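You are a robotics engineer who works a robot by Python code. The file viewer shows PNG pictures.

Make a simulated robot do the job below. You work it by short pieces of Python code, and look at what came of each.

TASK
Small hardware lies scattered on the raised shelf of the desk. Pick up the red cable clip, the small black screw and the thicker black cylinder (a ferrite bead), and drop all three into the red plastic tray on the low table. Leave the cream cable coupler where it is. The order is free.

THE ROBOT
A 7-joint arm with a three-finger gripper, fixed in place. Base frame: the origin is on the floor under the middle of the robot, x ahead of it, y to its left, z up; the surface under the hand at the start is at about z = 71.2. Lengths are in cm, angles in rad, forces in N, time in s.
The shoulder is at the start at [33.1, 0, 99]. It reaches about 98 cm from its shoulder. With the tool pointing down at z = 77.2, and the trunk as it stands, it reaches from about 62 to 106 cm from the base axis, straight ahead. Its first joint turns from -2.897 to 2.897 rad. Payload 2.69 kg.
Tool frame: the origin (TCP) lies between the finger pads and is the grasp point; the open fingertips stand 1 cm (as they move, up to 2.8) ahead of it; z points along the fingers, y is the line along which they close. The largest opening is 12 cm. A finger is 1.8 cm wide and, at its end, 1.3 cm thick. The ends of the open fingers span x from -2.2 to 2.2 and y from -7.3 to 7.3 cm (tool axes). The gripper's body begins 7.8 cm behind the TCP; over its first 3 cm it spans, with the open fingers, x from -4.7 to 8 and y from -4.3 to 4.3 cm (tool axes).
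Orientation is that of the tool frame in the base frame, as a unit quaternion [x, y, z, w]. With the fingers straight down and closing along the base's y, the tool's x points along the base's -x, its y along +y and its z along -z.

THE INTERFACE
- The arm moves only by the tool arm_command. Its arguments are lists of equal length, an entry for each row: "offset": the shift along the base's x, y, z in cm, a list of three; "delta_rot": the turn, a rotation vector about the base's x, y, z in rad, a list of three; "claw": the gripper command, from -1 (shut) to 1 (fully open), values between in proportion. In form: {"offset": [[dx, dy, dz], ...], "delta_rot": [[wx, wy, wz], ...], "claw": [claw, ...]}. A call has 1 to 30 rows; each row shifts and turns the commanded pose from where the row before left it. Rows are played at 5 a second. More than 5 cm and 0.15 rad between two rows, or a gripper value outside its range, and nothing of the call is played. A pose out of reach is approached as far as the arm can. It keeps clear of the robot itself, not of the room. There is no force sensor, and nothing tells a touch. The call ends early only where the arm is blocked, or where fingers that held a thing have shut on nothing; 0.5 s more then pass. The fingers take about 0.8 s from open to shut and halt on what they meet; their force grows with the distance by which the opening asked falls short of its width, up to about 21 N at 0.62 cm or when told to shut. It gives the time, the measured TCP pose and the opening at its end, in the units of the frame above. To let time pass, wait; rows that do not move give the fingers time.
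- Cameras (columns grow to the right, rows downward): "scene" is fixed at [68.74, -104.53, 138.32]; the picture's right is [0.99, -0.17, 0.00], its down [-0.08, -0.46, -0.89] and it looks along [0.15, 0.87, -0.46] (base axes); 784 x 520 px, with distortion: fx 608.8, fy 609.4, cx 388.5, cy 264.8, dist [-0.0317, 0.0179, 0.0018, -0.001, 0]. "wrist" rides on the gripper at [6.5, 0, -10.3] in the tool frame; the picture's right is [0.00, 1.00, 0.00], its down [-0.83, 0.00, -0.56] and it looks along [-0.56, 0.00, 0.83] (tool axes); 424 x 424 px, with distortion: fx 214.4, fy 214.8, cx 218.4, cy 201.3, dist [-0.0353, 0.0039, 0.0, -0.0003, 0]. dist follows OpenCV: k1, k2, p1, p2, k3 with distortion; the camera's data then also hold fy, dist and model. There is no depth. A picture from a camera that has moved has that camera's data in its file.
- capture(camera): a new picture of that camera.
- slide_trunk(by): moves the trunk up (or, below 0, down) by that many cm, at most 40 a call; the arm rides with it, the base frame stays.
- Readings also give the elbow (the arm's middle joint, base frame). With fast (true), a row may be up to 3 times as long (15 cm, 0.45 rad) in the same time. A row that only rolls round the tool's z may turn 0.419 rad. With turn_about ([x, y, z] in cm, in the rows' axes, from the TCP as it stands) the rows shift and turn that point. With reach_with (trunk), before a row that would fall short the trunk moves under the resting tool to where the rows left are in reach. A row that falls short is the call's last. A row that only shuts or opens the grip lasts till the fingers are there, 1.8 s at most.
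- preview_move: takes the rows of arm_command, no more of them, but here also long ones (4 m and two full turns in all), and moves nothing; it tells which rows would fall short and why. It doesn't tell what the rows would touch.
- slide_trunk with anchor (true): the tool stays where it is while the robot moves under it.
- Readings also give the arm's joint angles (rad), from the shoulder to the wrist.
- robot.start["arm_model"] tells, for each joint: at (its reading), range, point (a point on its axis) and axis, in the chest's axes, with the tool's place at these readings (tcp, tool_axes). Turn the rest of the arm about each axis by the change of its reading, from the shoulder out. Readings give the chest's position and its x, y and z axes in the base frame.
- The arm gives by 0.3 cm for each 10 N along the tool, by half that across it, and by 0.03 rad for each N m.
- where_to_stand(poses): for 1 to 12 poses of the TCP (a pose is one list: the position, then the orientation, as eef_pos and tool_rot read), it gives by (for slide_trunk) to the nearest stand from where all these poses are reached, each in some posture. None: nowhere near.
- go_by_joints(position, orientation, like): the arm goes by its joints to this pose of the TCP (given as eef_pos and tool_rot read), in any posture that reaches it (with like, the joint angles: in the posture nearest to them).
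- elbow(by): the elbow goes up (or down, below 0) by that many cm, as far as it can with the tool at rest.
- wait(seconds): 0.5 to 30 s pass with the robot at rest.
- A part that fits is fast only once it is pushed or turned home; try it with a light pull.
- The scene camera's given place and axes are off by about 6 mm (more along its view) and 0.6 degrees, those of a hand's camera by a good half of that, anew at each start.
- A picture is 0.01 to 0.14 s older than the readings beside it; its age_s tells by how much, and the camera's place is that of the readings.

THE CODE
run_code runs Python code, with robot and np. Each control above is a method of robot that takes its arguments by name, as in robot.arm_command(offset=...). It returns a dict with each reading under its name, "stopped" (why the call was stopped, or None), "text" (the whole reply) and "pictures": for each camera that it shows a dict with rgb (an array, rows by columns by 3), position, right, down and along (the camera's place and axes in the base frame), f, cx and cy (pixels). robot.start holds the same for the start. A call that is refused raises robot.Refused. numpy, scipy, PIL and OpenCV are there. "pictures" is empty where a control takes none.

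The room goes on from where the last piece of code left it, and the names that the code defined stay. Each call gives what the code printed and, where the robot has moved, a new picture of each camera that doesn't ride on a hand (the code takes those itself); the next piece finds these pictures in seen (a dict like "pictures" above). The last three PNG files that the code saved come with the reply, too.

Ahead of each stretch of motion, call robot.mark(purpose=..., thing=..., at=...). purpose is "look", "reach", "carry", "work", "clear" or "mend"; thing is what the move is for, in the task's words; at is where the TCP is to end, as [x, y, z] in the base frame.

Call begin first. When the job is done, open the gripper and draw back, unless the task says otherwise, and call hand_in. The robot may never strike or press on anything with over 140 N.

Request:
begin()

```text
The code runs in /workdir/runs/start0.
time: 0.0
eef_pos: [57.52, -8.25, 117.5]
tool_rot: [0.0, 1.0, 0.0, -0.001]
finger_gap: 12.0
joint angles: [0.424, -0.33, 0.066, 1.899, 0.021, 1.571, -0.36]
elbow: [25.0, 3.7, 137.27]
trunk travel left (down, up): [-28.6, 30.0]
chest position: [33.11, -0.02, 98.78]
chest axes: [[1.0, -0.0004, -0.0009], [0.0004, 1.0, -0.0002], [0.0009, 0.0002, 1.0]]
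at 0 s; pictures: scene
```

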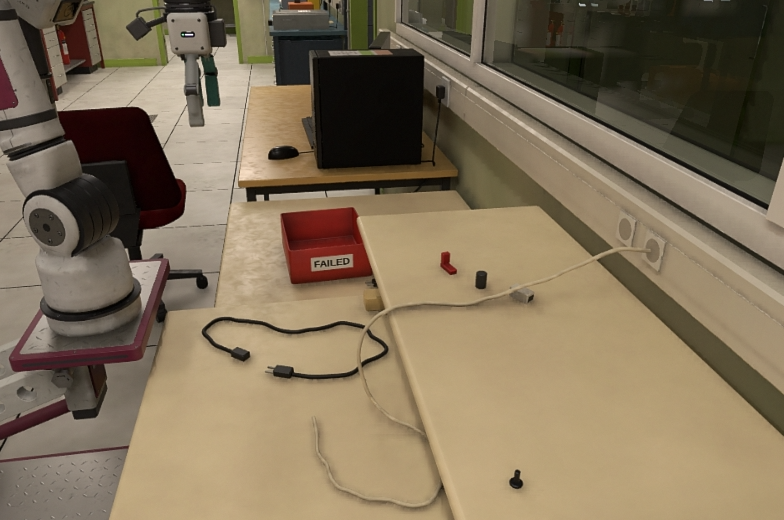

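```python
from PIL import Image
import cv2
print(robot.start.keys())
print(robot.start['arm_model'])
print(robot.start['text'])
s=robot.capture(camera='scene'); w=robot.capture(camera='wrist')
S0=s['pictures']['scene']; W0=w['pictures']['wrist']
print({k:v for k,v in S0.items() if k!='rgb'})
print({k:v for k,v in W0.items() if k!='rgb'})
Image.fromarray(S0['rgb']).resize((1568,1040),Image.LANCZOS).save('s0.png')
Image.fromarray(W0['rgb']).resize((848,848),Image.LANCZOS).save('w0.png')
Image.fromarray(S0['rgb']).crop((400,230,560,330)).resize((1280,800),Image.LANCZOS).save('s0c.png')
```

```text
dict_keys(['stopped', 'text', 'time', 'eef_pos', 'tool_rot', 'finger_gap', 'joint angles', 'elbow', 'trunk travel left (down, up)', 'chest position', 'chest axes', 'pictures', 'arm_model'])
{'at': [0.42342, -0.33039, 0.06702, 1.89962, 0.02164, 1.57167, -0.35971], 'range': [[-2.86234, 2.86234], [-1.46608, 2.05949], [-2.56563, 2.56563], [0.03491, 2.56563], [-2.86234, 2.86234], [-2.00713, 2.00713], [-3.00197, 3.00197]], 'point': [[-0.07, -0.01, -15.63], [-0.09, -0.02, 0.15], [-3.58, 1.55, 11.28], [-8.3, 3.95, 38.49], [2.14, 0.1, 42.36], [24.28, -8.23, 42.4], [24.28, -8.23, 35.4]], 'axis': [[0.0009, 0.0002, -1.0], [0.4109, 0.9117, 0.0005], [-0.2965, 0.1331, 0.9457], [0.3522, 0.9357, -0.0213], [0.9359, -0.3522, 0.0016], [0.3522, 0.9359, 0.0004], [0.0009, 0.0001, -1.0]], 'slides': [False, False, False, False, False, False, False], 'tcp': [24.3, -8.22, 18.86], 'tool_axes': [[-1.0, 0.0003, -0.0009], [0.0003, 1.0, 0.0001], [0.0009, 0.0001, -1.0]]}
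time: 0.0
eef_pos: [57.52, -8.25, 117.5]
tool_rot: [0.0, 1.0, 0.0, -0.001]
finger_gap: 12.0
joint angles: [0.424, -0.33, 0.066, 1.899, 0.021, 1.571, -0.36]
elbow: [25.0, 3.7, 137.27]
trunk travel left (down, up): [-28.6, 30.0]
chest position: [33.11, -0.02, 98.78]
chest axes: [[1.0, -0.0004, -0.0009], [0.0004, 1.0, -0.0002], [0.0009, 0.0002, 1.0]]
{'position': array([  68.74, -104.53,  138.32]), 'right': array([ 0.9854, -0.17  ,  0.    ]), 'down': array([-0.0785, -0.4551, -0.887 ]), 'along': array([ 0.1508,  0.8741, -0.4618]), 'f': 608.8, 'cx': 388.5, 'cy': 264.8, 'fy': 609.4, 'dist': array([-0.0317,  0.0179,  0.0018, -0.001 ,  0.    ]), 'model': 'radial', 'age_s': 0.114}
{'position': array([ 51.1 ,  -8.29, 127.72]), 'right': array([-0.0041,  1.    , -0.0012]), 'down': array([0.8312, 0.004 , 0.556 ]), 'along': array([ 0.556 ,  0.0013, -0.8312]), 'f': 214.4, 'cx': 218.4, 'cy': 201.3, 'fy': 214.8, 'dist': array([-0.0353,  0.0039,  0.    , -0.0003,  0.    ]), 'model': 'radial', 'age_s': 0.108}
at 0 s; pictures: s0.png, w0.png, s0c.png
```

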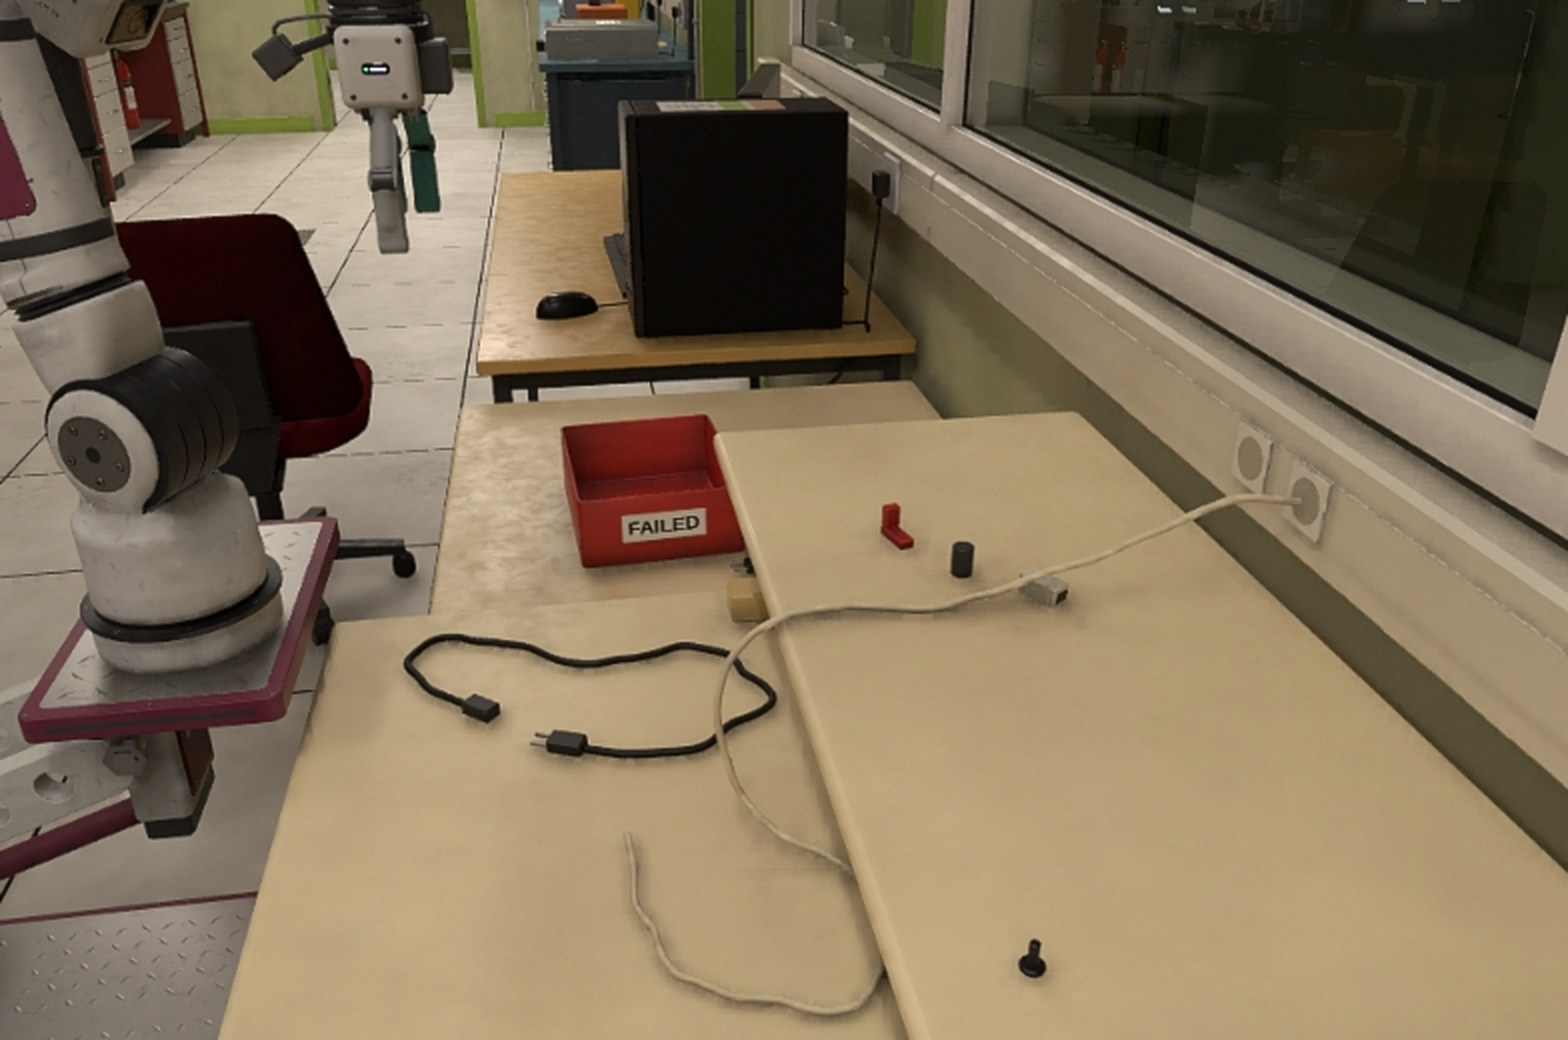

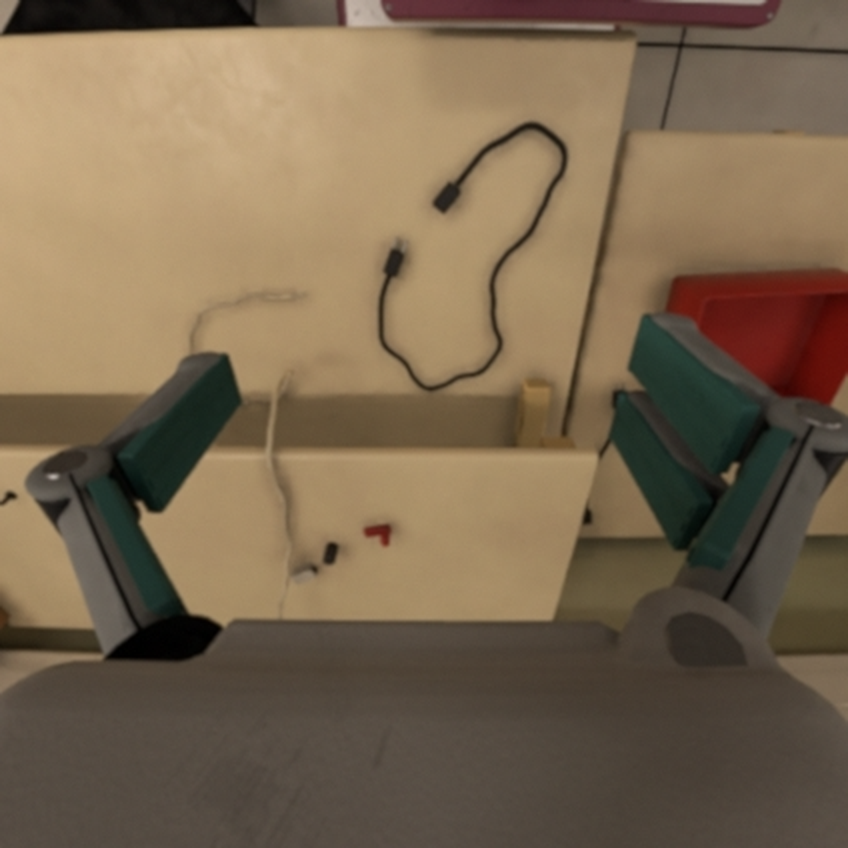

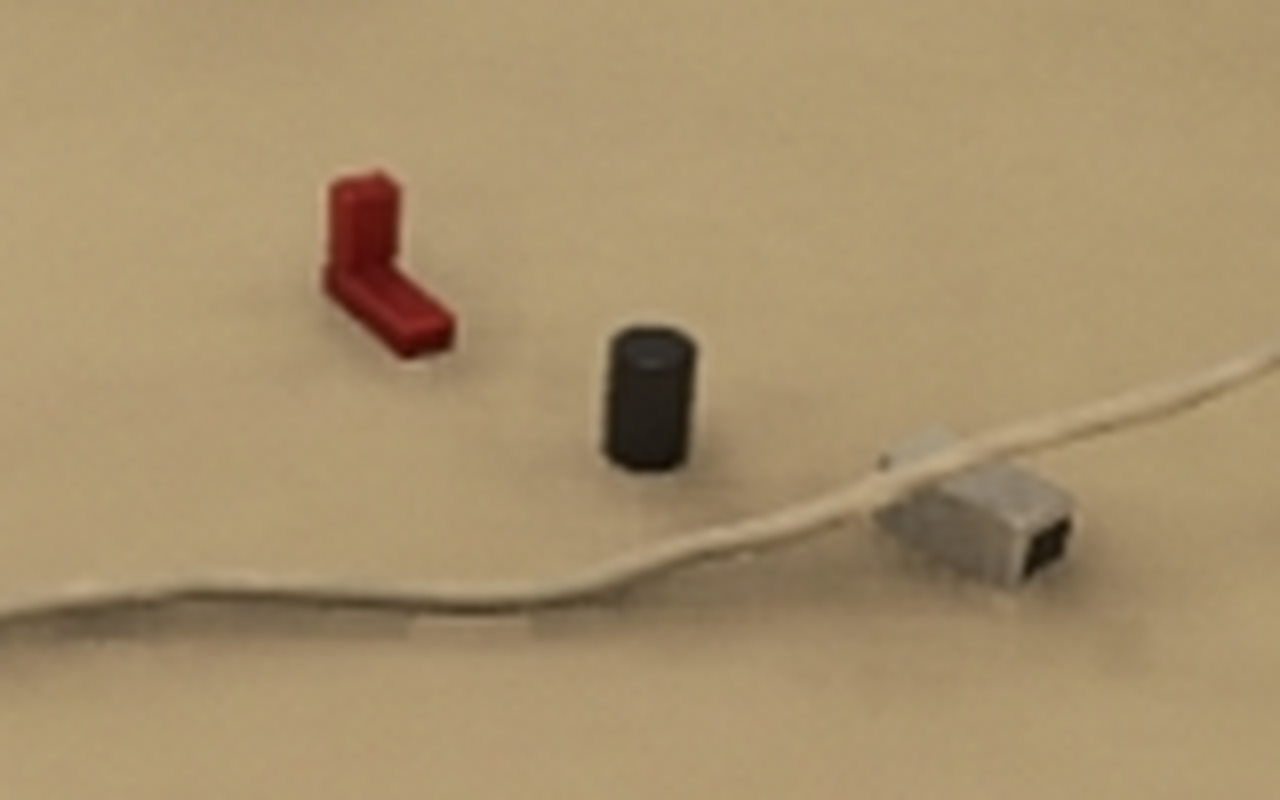

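```python
def K(P): return np.array([[P['f'],0,P['cx']],[0,P['fy'],P['cy']],[0,0,1.]])
def ray(P,uv):
    n=cv2.undistortPoints(np.array([[uv]],float),K(P),np.array(P['dist'],float))[0,0]
    d=n[0]*np.array(P['right'])+n[1]*np.array(P['down'])+np.array(P['along'])
    return np.array(P['position'],float),d/np.linalg.norm(d)
def onz(P,uv,z):
    o,d=ray(P,uv); return o+d*(z-o[2])/d[2]
def proj(P,X):
    X=np.atleast_2d(np.array(X,float))-P['position']
    c=np.stack([X@P['right'],X@P['down'],X@P['along']],1)
    return cv2.projectPoints(c,np.zeros(3),np.zeros(3),K(P),np.array(P['dist'],float))[0][:,0]
def tri(*obs):
    A=np.zeros((3,3));b=np.zeros(3);R=[]
    for P,uv in obs:
        o,d=ray(P,uv);M=np.eye(3)-np.outer(d,d);A+=M;b+=M@o;R.append((o,M))
    X=np.linalg.solve(A,b)
    return X.round(2),[round(float(np.linalg.norm(M@(X-o))),2) for o,M in R]
def crop(P,box,k,name,grid=10):
    im=Image.fromarray(P['rgb']).crop(box).resize(((box[2]-box[0])*k,(box[3]-box[1])*k),Image.BICUBIC)
    from PIL import ImageDraw
    d=ImageDraw.Draw(im)
    if grid:
        for x in range(-(-box[0]//grid)*grid,box[2],grid):
            X=(x-box[0]+.5)*k; d.line([X,0,X,8],fill='blue'); d.text((X+2,8),str(x),fill='blue')
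        for y in range(-(-box[1]//grid)*grid,box[3],grid):
            Y=(y-box[1]+.5)*k; d.line([0,Y,8,Y],fill='blue'); d.text((10,Y-5),str(y),fill='blue')
    im.save(name)
crop(W0,(130,240,220,310),12,'a.png')
crop(W0,(0,220,60,280),12,'b.png')
crop(S0,(495,460,540,500),20,'c.png')
print('bead',tri((S0,(481,279.5)),(W0,(165.3,276.3))))
print('clip',tri((S0,(445,253)),(W0,(193,271))))
print('screw',tri((S0,(516,482)),(W0,(5,247.5))))
print('coupler',tri((S0,(522,293)),(W0,(152,287))))
print('shelf corner',tri((S0,(358,217)),(W0,(298,227))))
print('desk corner',tri((S0,(167,311)),(W0,(318,18))))
print('tray corner',tri((S0,(288,251)),(W0,(351,147))))
```

```text
bead (array([ 98.45, -22.3 ,  91.45]), [0.67, 0.67])
clip (array([ 94.43, -14.59,  92.81]), [0.7, 0.7])
screw (array([ 89.75, -62.43,  90.27]), [0.63, 0.63])
coupler (array([103.73, -26.85,  91.06]), [0.7, 0.7])
shelf corner (array([82.57,  9.87, 89.98]), [0.65, 0.65])
desk corner (array([42.1 , 12.47, 69.74]), [1.18, 1.18])
tray corner (array([68.07, 24.33, 76.45]), [0.89, 0.89])
at 0 s; pictures: a.png, b.png, c.png
```

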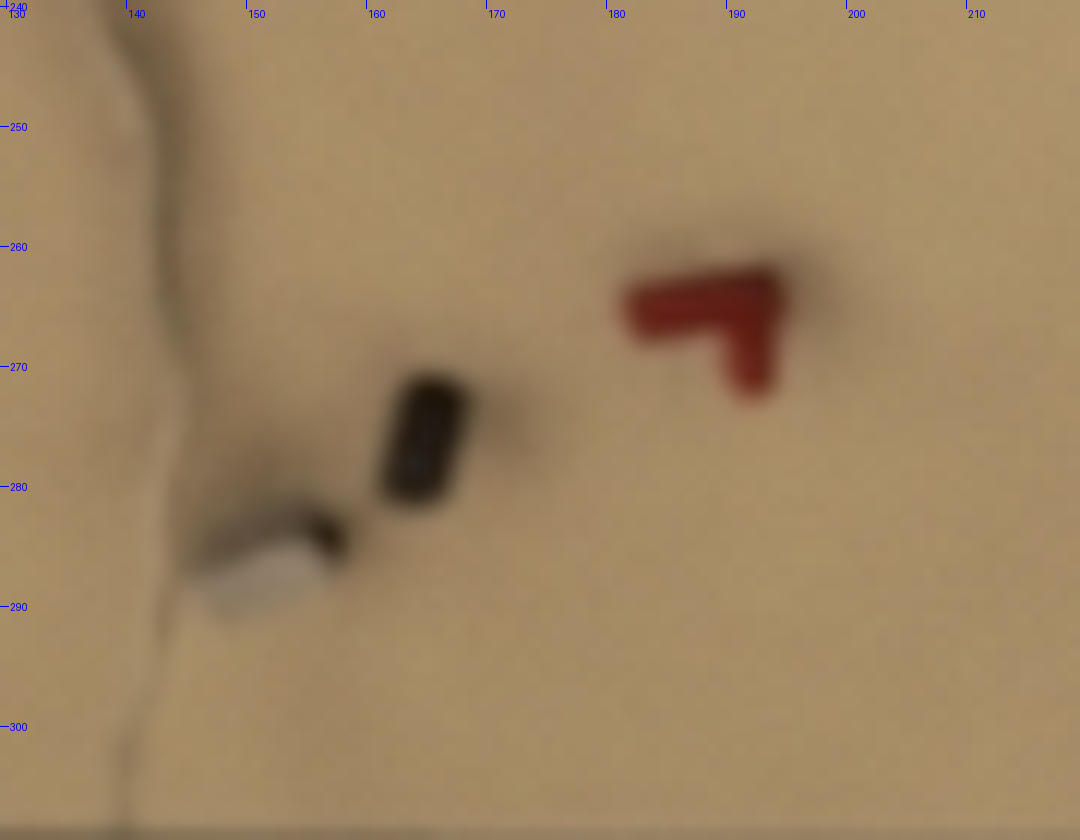

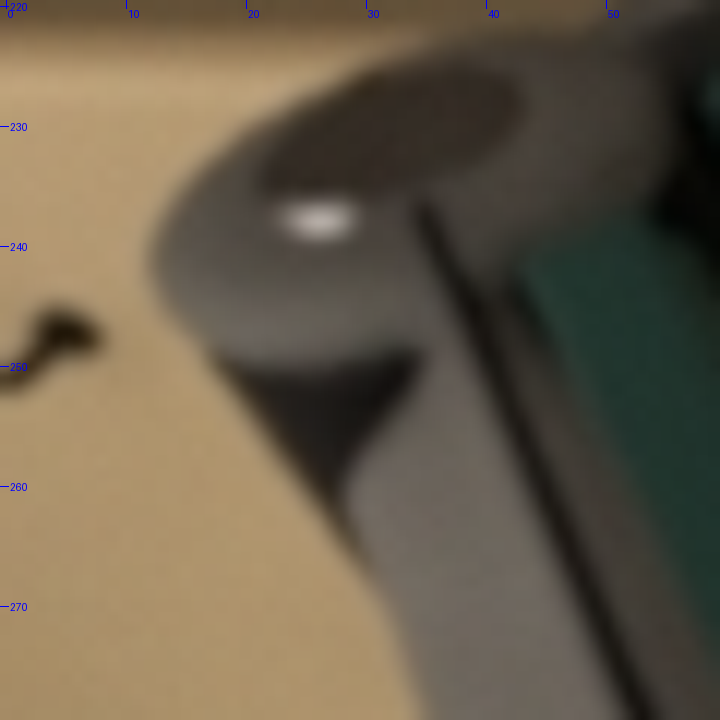

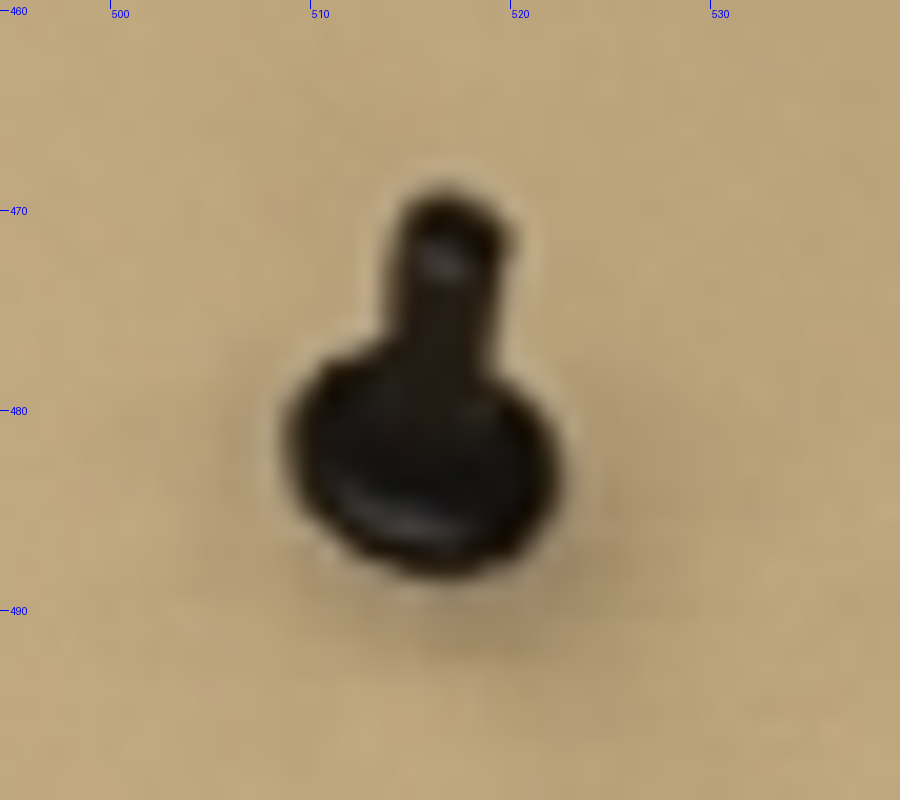

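```python
crop(S0,(265,195,400,325),8,'a.png')
crop(W0,(290,120,424,290),6,'b.png')
crop(S0,(120,0,240,135),8,'c.png')
```

```text
at 0 s; pictures: a.png, b.png, c.png
```

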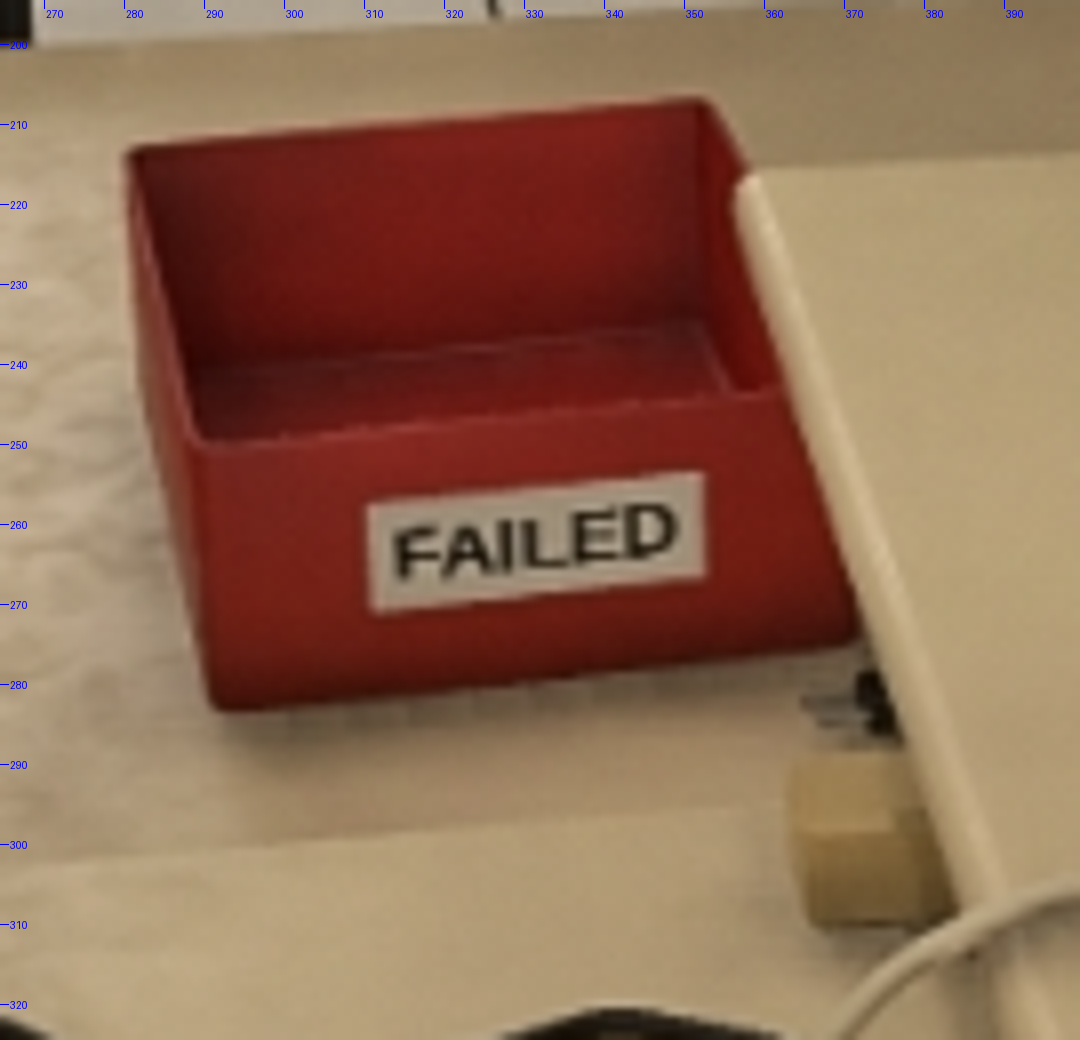

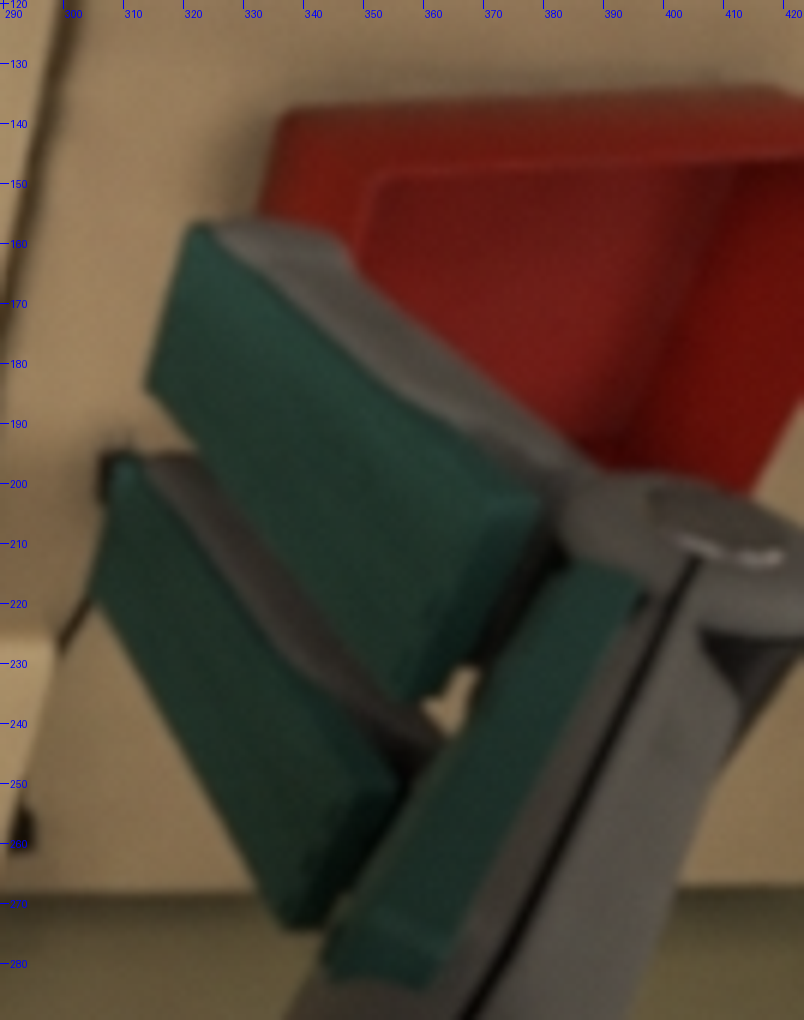

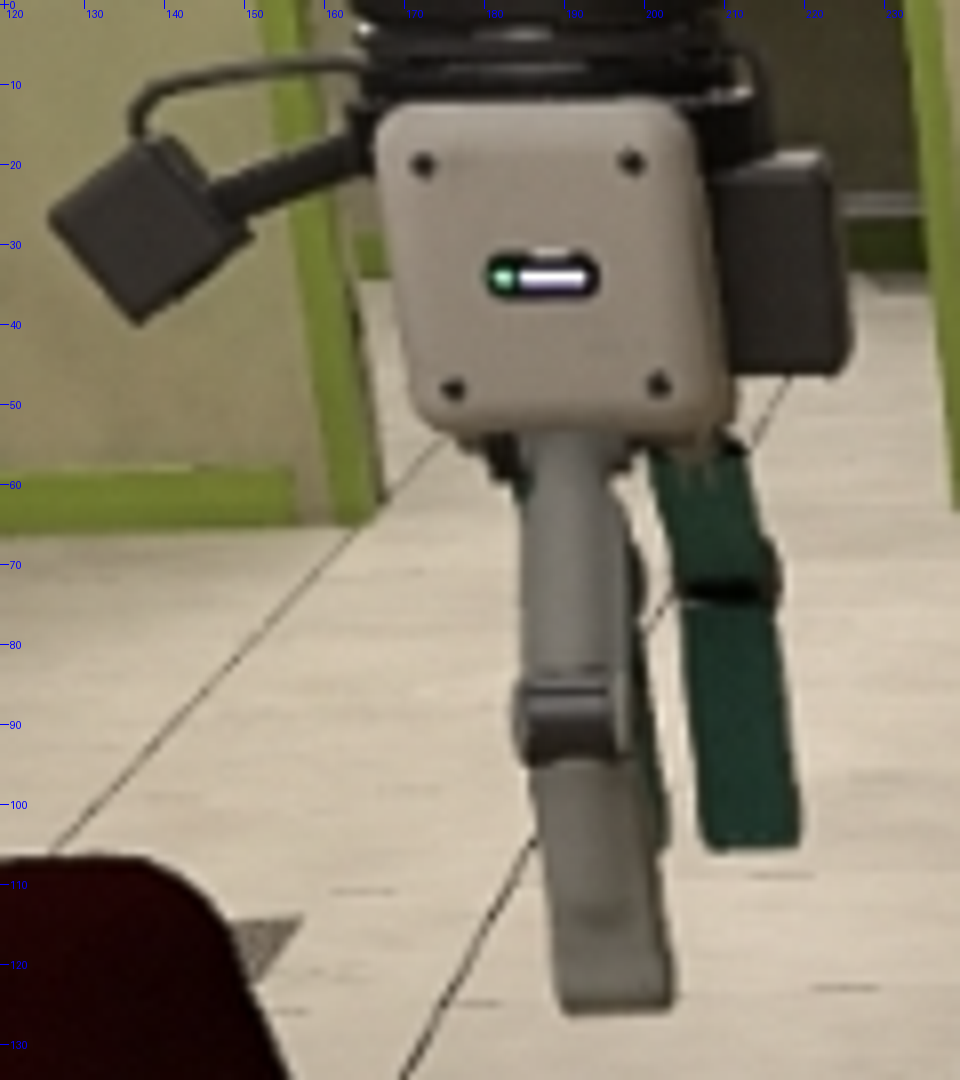

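```python
from scipy.spatial.transform import Rotation as Rot
def pose(r): return np.array(r['eef_pos'],float),Rot.from_quat(r['tool_rot'])
p0,R0=pose(robot.start)
for t in [(2.2,6,1),(.4,6,1),(-.4,6,1),(-2.2,6,1),(.9,-6,1),(-.9,-6,1),(.9,-7.3,1),(-.9,-7.3,1)]:
    X=p0+R0.apply(t); print(t,proj(S0,X).round(1),proj(W0,X).round(1))
print('tray bottom',tri((S0,(291,283)),(W0,(336,137))))
print('tray top',tri((S0,(289,250)),(W0,(351.5,148.5))))
for uv in [(289,250),(280,213),(353,206.5),(362,243)]: print(onz(S0,uv,77))
print(R0.inv().apply(W0['position']-p0),[R0.inv().apply(W0[k]) for k in('right','down','along')])
crop(W0,(50,160,140,270),9,'b.png')
def Rz(a): return Rot.from_rotvec([0,0,np.radians(a)])
Rd=Rot.from_quat([0,1,0,0])
print(robot.where_to_stand(poses=[[94.5,-16,93.5,*(Rz(-75)*Rd).as_quat()],[98.5,-22.3,93.5,*(Rz(-40)*Rd).as_quat()],[78,36,73,*(Rd).as_quat()]])['text'])
for tilt in (20,25,30,35,40,50):
    R=Rz(-47)*Rot.from_rotvec([0,-np.radians(tilt),0])*Rd
    p=np.array([89.75,-62.4,91.5])-R.apply([0,0,2])
    print(tilt,R.apply([0,0,1]).round(2),robot.where_to_stand(poses=[[*p,*R.as_quat()]])['text'])
```

```text
(2.2, 6, 1) [[198.1 102.4]] [[328.  152.1]]
(0.4, 6, 1) [[209.6 101.9]] [[319.5 180.9]]
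(-0.4, 6, 1) [[214.7 101.7]] [[316.1 192.4]]
(-2.2, 6, 1) [[226.1 101.3]] [[309.1 215.6]]
(0.9, -6, 1) [[198.7 120.4]] [[115.9 172.5]]
(-0.9, -6, 1) [[211.5 119.8]] [[123.3 198.4]]
(0.9, -7.3, 1) [[197.7 122.6]] [[ 94.  172.5]]
(-0.9, -7.3, 1) [[210.7 122. ]] [[103.  198.4]]
tray bottom (array([68.21, 24.63, 67.77]), [0.94, 0.94])
tray top (array([68.35, 24.43, 76.66]), [0.92, 0.92])
[67.56841378 22.64781481 77.        ]
[65.83522036 45.20649798 77.        ]
[85.14639242 46.39754667 77.        ]
[84.52603508 23.48056418 77.        ]
[  6.44042714  -0.04       -10.20713957] [array([0.00409759, 1.        , 0.0012082 ]), array([-0.83008634,  0.004     , -0.55766129]), array([-0.55766129,  0.0013    ,  0.83008634])]
by: None
20 [ 0.23 -0.25 -0.94] by: None
25 [ 0.29 -0.31 -0.91] by: None
30 [ 0.34 -0.37 -0.87] by: None
35 [ 0.39 -0.42 -0.82] by: None
40 [ 0.44 -0.47 -0.77] by: 0.0
50 [ 0.52 -0.56 -0.64] by: 0.0
at 0 s; pictures: scene, b.png
```

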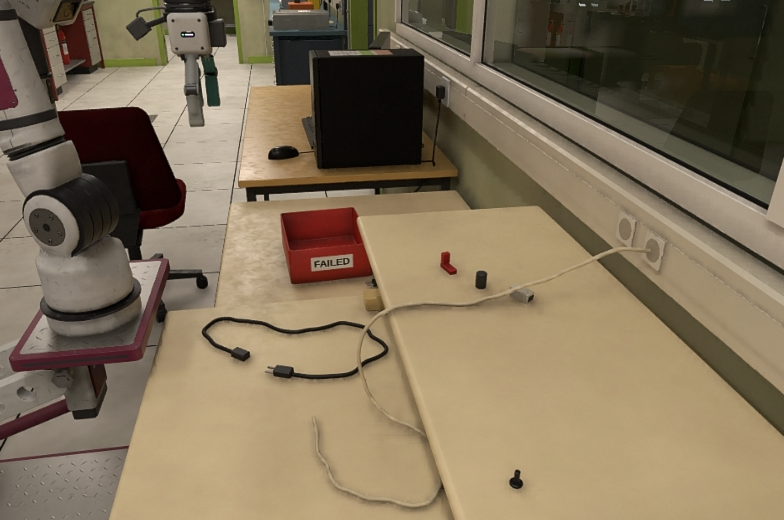

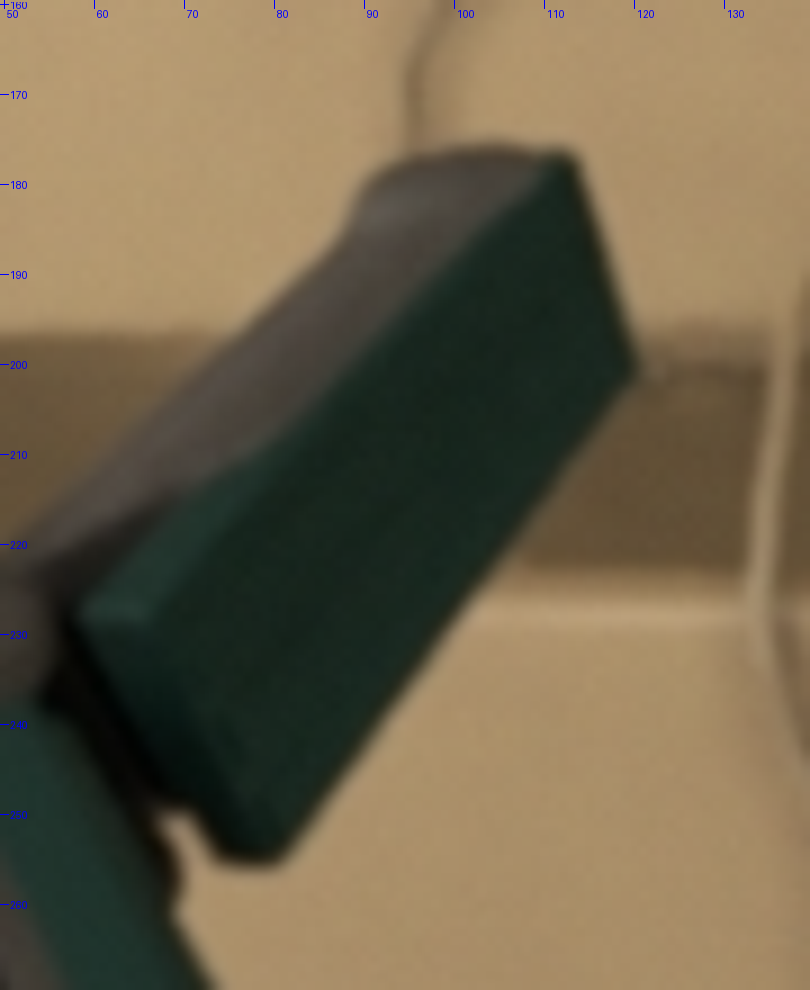

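```python
from scipy.optimize import least_squares
def adj(P,d):
    Q=dict(P); B=np.stack([P['right'],P['down'],P['along']],1)
    B2=B@Rot.from_rotvec(d[3:6]).as_matrix()
    Q['position']=P['position']+B@d[:3]; Q['right'],Q['down'],Q['along']=B2.T
    return Q
WT=dict(W0); WT.update(position=np.array([6.5,0,-10.3]),right=R0.inv().apply(W0['right']),down=R0.inv().apply(W0['down']),along=R0.inv().apply(W0['along']))
fing_w=[((2.2,6,1),(321,156)),((.4,6,1),(313.3,184)),((-.4,6,1),(309,195.5)),((-2.2,6,1),(304,218)),((.9,-6,1),(113.5,175.5)),((-.9,-6,1),(120.7,201))]
fing_s=[((0,-7.3,1),(196.3,126)),((-1.3,6,1),(213.4,105.6))]
def lean(az,tilt): 
    a=np.radians(az); return Rot.from_rotvec(np.radians(tilt)*np.array([np.sin(a),-np.cos(a),0]))
for name,p,yaw,az in [('clip',[94.5,-16,91.5],-75,-15),('bead',[98.5,-22.3,91.5],-40,-19),('tray',[77,35,71],0,38)]:
  for tilt in (0,5,10,15,20):
    R=lean(az,tilt)*Rz(yaw)*Rd
    q=np.array(p)-R.apply([0,0,2])
    print(name,tilt,R.apply([0,0,1]).round(2),robot.where_to_stand(poses=[[*q,*R.as_quat()]])['text'])
```

```text
clip 0 [ 0.  0. -1.] by: 0.0
clip 5 [ 0.08 -0.02 -1.  ] by: 0.0
clip 10 [ 0.17 -0.04 -0.98] by: 0.0
clip 15 [ 0.25 -0.07 -0.97] by: 0.0
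clip 20 [ 0.33 -0.09 -0.94] by: 0.0
bead 0 [ 0.  0. -1.] by: None
bead 5 [ 0.08 -0.03 -1.  ] by: 0.0
bead 10 [ 0.16 -0.06 -0.98] by: 0.0
bead 15 [ 0.24 -0.08 -0.97] by: 0.0
bead 20 [ 0.32 -0.11 -0.94] by: 0.0
tray 0 [ 0.  0. -1.] by: 0.0
tray 5 [ 0.07  0.05 -1.  ] by: 0.0
tray 10 [ 0.14  0.11 -0.98] by: 0.0
tray 15 [ 0.2   0.16 -0.97] by: 0.0
tray 20 [ 0.27  0.21 -0.94] by: 0.0
at 0 s; pictures: scene
```

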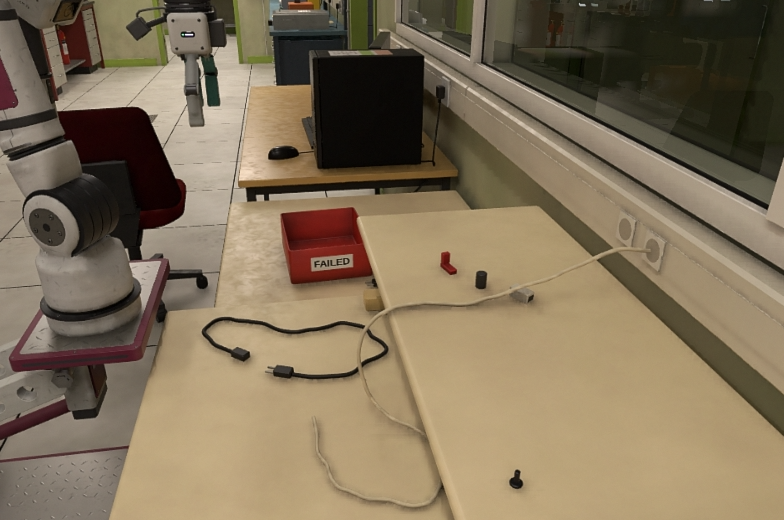

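```python
pics={'S0':('s',S0),'W0':('w',W0)}
obs={'bead':[('S0',(480.8,279.4)),('W0',(164.8,276.2))],
'cliptop':[('S0',(445.2,252.6)),('W0',(192.2,271.3))],
'cliptoe':[('S0',(452.8,271.5)),('W0',(182.3,265.7))],
'screwhead':[('S0',(515.6,482.6)),('W0',(5,247.2))],
'shelfc':[('S0',(357.3,217)),('W0',(299,227))],
'deskc':[('S0',(166.5,311)),('W0',(318,17.5))],
'trayb':[('S0',(291,283)),('W0',(336,137))],
'trayt':[('S0',(289,250)),('W0',(351.5,148.5))],
'plug1':[('S0',(239.8,353.8)),('W0',(223,98.5))],
'plug2':[('S0',(283,371.2)),('W0',(197,130.7))],
}
zpri={'deskc':(71.2,.4),'plug1':(71.9,.4),'plug2':(71.9,.4)}
known_s=[(p0+R0.apply(t),uv) for t,uv in fing_s]
def BA(verbose=True):
    global ds,dw,PT
    names=list(obs)
    x0=np.concatenate([np.zeros(12)]+[tri(*[(pics[k][1],uv) for k,uv in obs[n]])[0] for n in names])
    def f(x,rep=False):
        ds,dw=x[:6],x[6:12]
        r=[ds[:3]/[.5,.5,.8],ds[3:]/.008,dw[:3]/[.25,.25,.4],dw[3:]/.005]
        C={k:adj(P,ds if t=='s' else dw) for k,(t,P) in pics.items()}
        A=adj(WT,dw)
        for t,uv in fing_w:
            e=proj(A,t)[0]-uv; r.append(e/2.)
            if rep: print('fw',e.round(1))
        for X,uv in known_s:
            e=proj(C['S0'],X)[0]-uv; r.append(e/.8)
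            if rep: print('fs',e.round(1))
        for i,n in enumerate(names):
            X=x[12+3*i:15+3*i]; es=[]
            for k,uv in obs[n]:
                e=proj(C[k],X)[0]-uv; r.append(e/.7); es.append((k,e.round(1).tolist()))
            if n in zpri: r.append([(X[2]-zpri[n][0])/zpri[n][1]])
            if rep: print(n,X.round(2),es)
        return np.concatenate(r)
    s=least_squares(f,x0,loss='soft_l1',x_scale='jac'); ds,dw=s.x[:6],s.x[6:12]
    PT={n:s.x[12+3*i:15+3*i] for i,n in enumerate(names)}
    if verbose: f(s.x,True); print(ds.round(3),dw.round(3))
BA()
SA=adj(S0,ds)
crop(S0,(432,244,496,296),18,'a.png',5)
```

```text
fw [-0.3  0. ]
fw [-0.4 -0.1]
fw [ 0.8 -0.5]
fw [-0.6 -0.4]
fw [0.7 0.3]
fw [ 0.8 -0. ]
fs [-0.1  0.1]
fs [-0.1 -0.6]
bead [ 98.58 -21.99  91.9 ] [('S0', [-0.0, 0.0]), ('W0', [0.0, 0.1])]
cliptop [ 94.71 -14.36  93.29] [('S0', [0.0, -0.0]), ('W0', [-0.0, -0.0])]
cliptoe [ 95.36 -17.17  91.1 ] [('S0', [-0.1, 0.1]), ('W0', [0.0, 0.2])]
screwhead [ 89.65 -61.62  90.71] [('S0', [0.0, -0.0]), ('W0', [-0.0, -0.1])]
shelfc [83.06 10.72 90.17] [('S0', [-0.2, 0.2]), ('W0', [0.1, 0.3])]
deskc [42.84 12.45 71.09] [('S0', [1.1, -0.2]), ('W0', [-0.2, -0.8])]
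trayb [68.72 25.13 68.42] [('S0', [-0.3, 0.2]), ('W0', [0.1, 0.4])]
trayt [68.87 25.04 77.11] [('S0', [-0.2, 0.1]), ('W0', [0.1, 0.3])]
plug1 [58.56 -6.94 71.88] [('S0', [0.2, -0.1]), ('W0', [-0.1, -0.3])]
plug2 [ 66.28 -13.52  71.82] [('S0', [0.1, -0.1]), ('W0', [-0.1, -0.1])]
[ 8.000e-02 -3.530e-01  1.615e+00  7.000e-03  7.000e-03 -1.000e-03] [ 0.181 -0.125 -0.208  0.002  0.002  0.   ]
at 0 s; pictures: a.png
```

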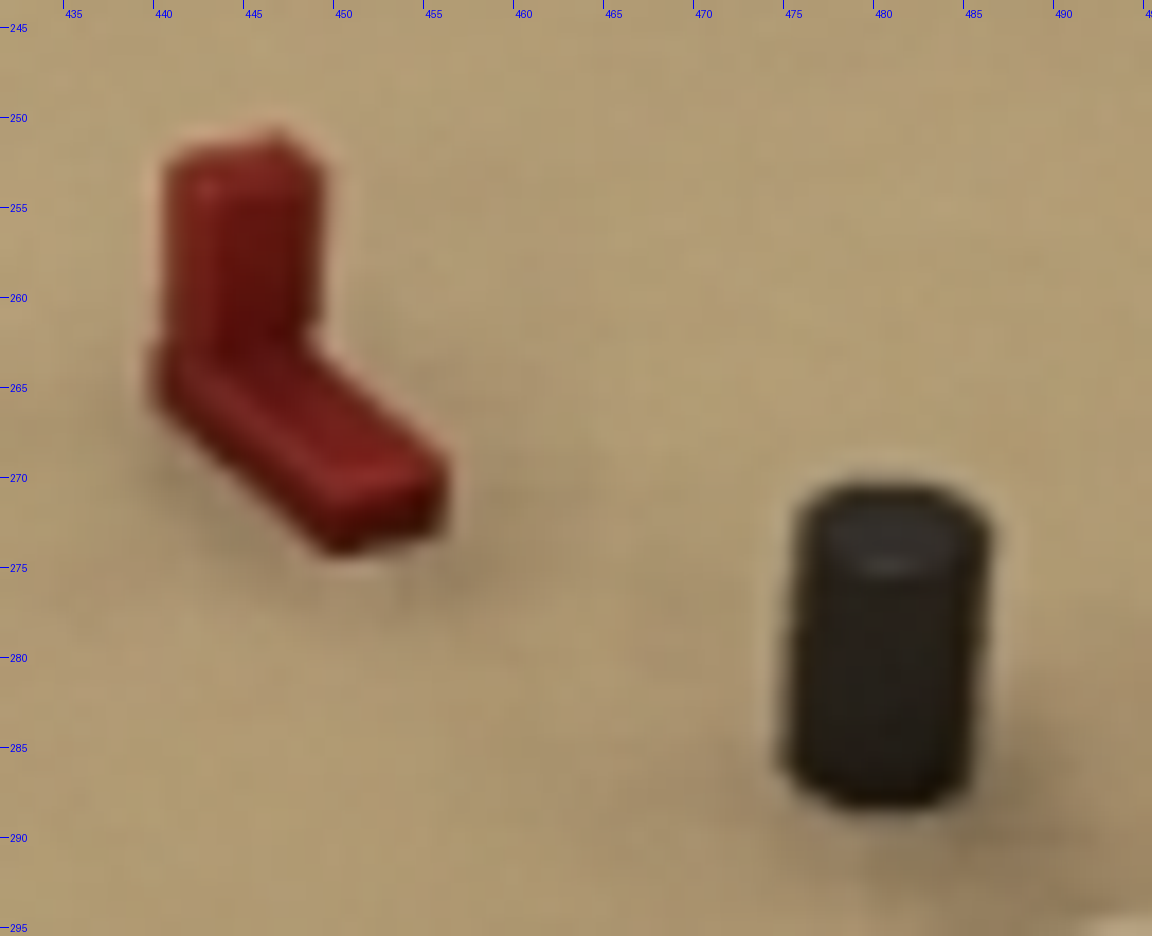

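```python
from scipy.spatial.transform import Slerp
from scipy.ndimage import gaussian_filter1d
cur={'p':p0.copy(),'R':R0,'g':12.}
def claw(g): return float(np.clip(g/6-1,-1,1))
def plan(wps,v=4.5,wmax=.135,acc=1.3,blend=3.):
    # wps: list of (p,R,gap); rounded polyline, eased at both ends
    P=[cur['p']]+[np.array(w[0],float) for w in wps]; Rs=[cur['R']]+[w[1] for w in wps]; G=[cur['g']]+[w[2] for w in wps]
    L=[max(np.linalg.norm(P[i+1]-P[i]),(Rs[i+1]*Rs[i].inv()).magnitude()*v/wmax,1e-3) for i in range(len(wps))]
    s=np.r_[0,np.cumsum(L)]; n=1500; u=np.linspace(0,s[-1],n)
    Q=Slerp(s,Rot.concatenate(Rs))(u).as_quat()
    for i in range(1,n):
        if Q[i]@Q[i-1]<0: Q[i]*=-1
    D=np.c_[np.stack([np.interp(u,s,np.array(P)[:,k]) for k in range(3)],1),Q]
    if len(wps)>1 and blend>0:
        E=np.r_[2*D[0]-D[:0:-1],D,2*D[-1]-D[-2::-1]]
        D=gaussian_filter1d(E,min(blend/(u[1]-u[0]),n/4.2),axis=0)[n-1:2*n-1]
    g=np.interp(u,s,G); RR=Rot.from_quat(D[:,3:])
    dl=np.maximum(np.linalg.norm(np.diff(D[:,:3],axis=0),axis=1),(RR[1:]*RR[:-1].inv()).magnitude()*v/wmax)
    c=np.r_[0,np.cumsum(dl+1e-9)]
    N=1
    while True:
        k=np.arange(N); st=np.minimum(v,acc*np.minimum(k+.7,N-k-.5))
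        if st.sum()>=c[-1]: break
        N+=1
    idx=np.minimum(np.searchsorted(c,np.cumsum(st)*c[-1]/st.sum()),n-1); idx[-1]=n-1
    return [(D[i,:3],RR[int(i)],g[i]) for i in idx]
def rows(tr,p=None,R=None):
    p=cur['p'] if p is None else p; R=cur['R'] if R is None else R
    o=[];w=[];c=[]
    for q,Q,g in tr:
        o.append((q-p).tolist()); w.append((Q*R.inv()).as_rotvec().tolist()); c.append(claw(g)); p,R=q,Q
    return dict(offset=o,delta_rot=w,claw=c)
def play(tr,**kw):
    global last
    for i in range(0,len(tr),30):
        t=tr[i:i+30]; last=robot.arm_command(**rows(t),**kw)
        cur.update(p=t[-1][0].copy(),R=t[-1][1],g=t[-1][2])
        p,R=pose(last)
        if last['stopped']:
            print('STOPPED',last['text']); cur.update(p=p,R=R); return False
    print('t',last['time'],'rows',len(tr),'pos',p,'err',(p-cur['p']).round(2),(R*cur['R'].inv()).as_rotvec().round(3),'gap',last['finger_gap'],'q',last['joint angles'])
    return True
def prev(tr): print(len(tr),robot.preview_move(**rows(tr[:30]))['text'])
def snap(name,cam='wrist'):
    P=robot.capture(camera=cam)['pictures'][cam]; pics[name]=(cam[0],P)
    if cam=='wrist': crop(P,(0,0,424,424),2,name+'.png',20)
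    return P
Rclip=Rz(-77)*Rd
tgt=[94.85,-15.0,100.5]
tr=plan([([90,-14.3,107],Rz(-70)*Rd,5.),(tgt,Rclip,4.5)])
prev(tr)
robot.mark(purpose='reach',thing='red cable clip',at=[94.85,-15.0,93.7])
play(tr)
W1=snap('W1'); r1=last
```

```text
14 every row is in reach
t 3.9 rows 14 pos [ 94.9  -15.04 100.62] err [ 0.05 -0.04  0.12] [-0.004 -0.005 -0.   ] gap 4.56 q [0.262, 0.709, 0.051, 1.025, -0.035, 1.405, 1.126]
at 4 s; pictures: scene, W1.png
```

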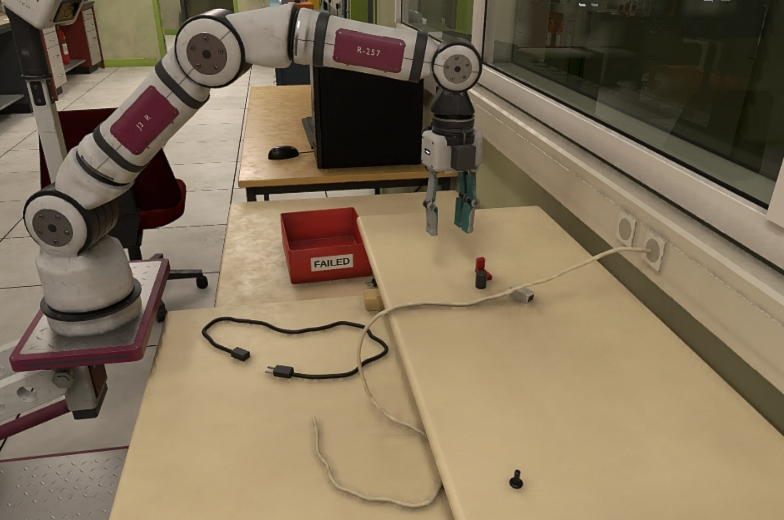

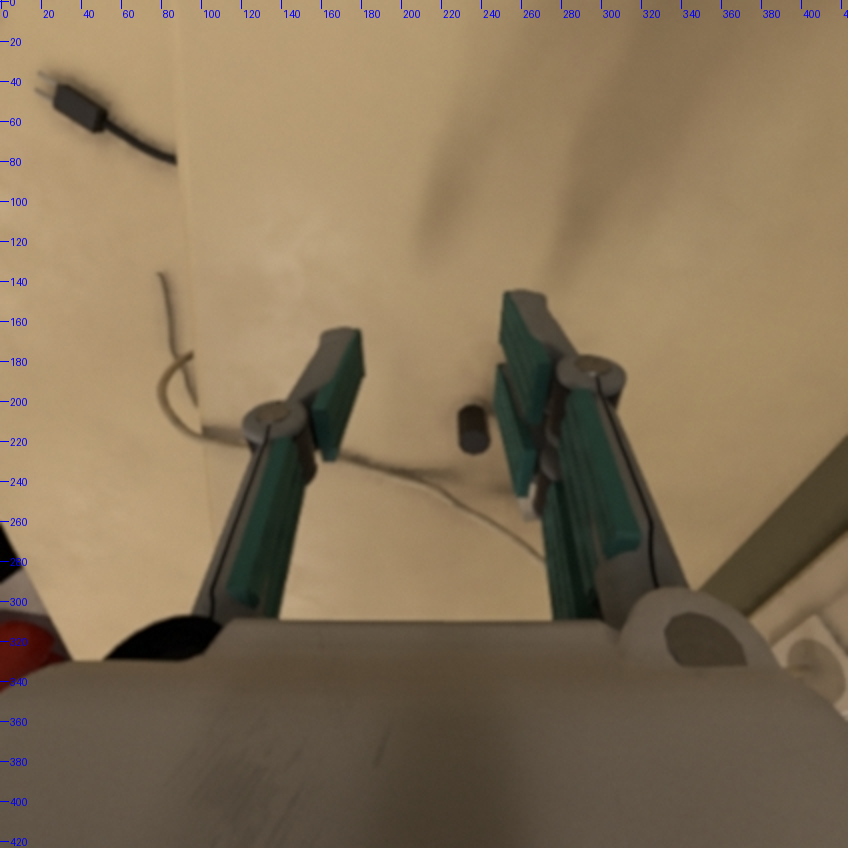

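```python
S1=snap('S1','scene')
crop(S1,(460,246,510,296),20,'a.png',5)
crop(W1,(160,130,300,270),7,'b.png')
crop(S1,(410,150,550,320),6,'c.png')
SA=adj(S0,ds)
print(onz(SA,(480.5,258.5),93.29))
```

```text
[ 99.87816767 -17.47770972  93.29      ]
at 4 s; pictures: a.png, b.png, c.png
```

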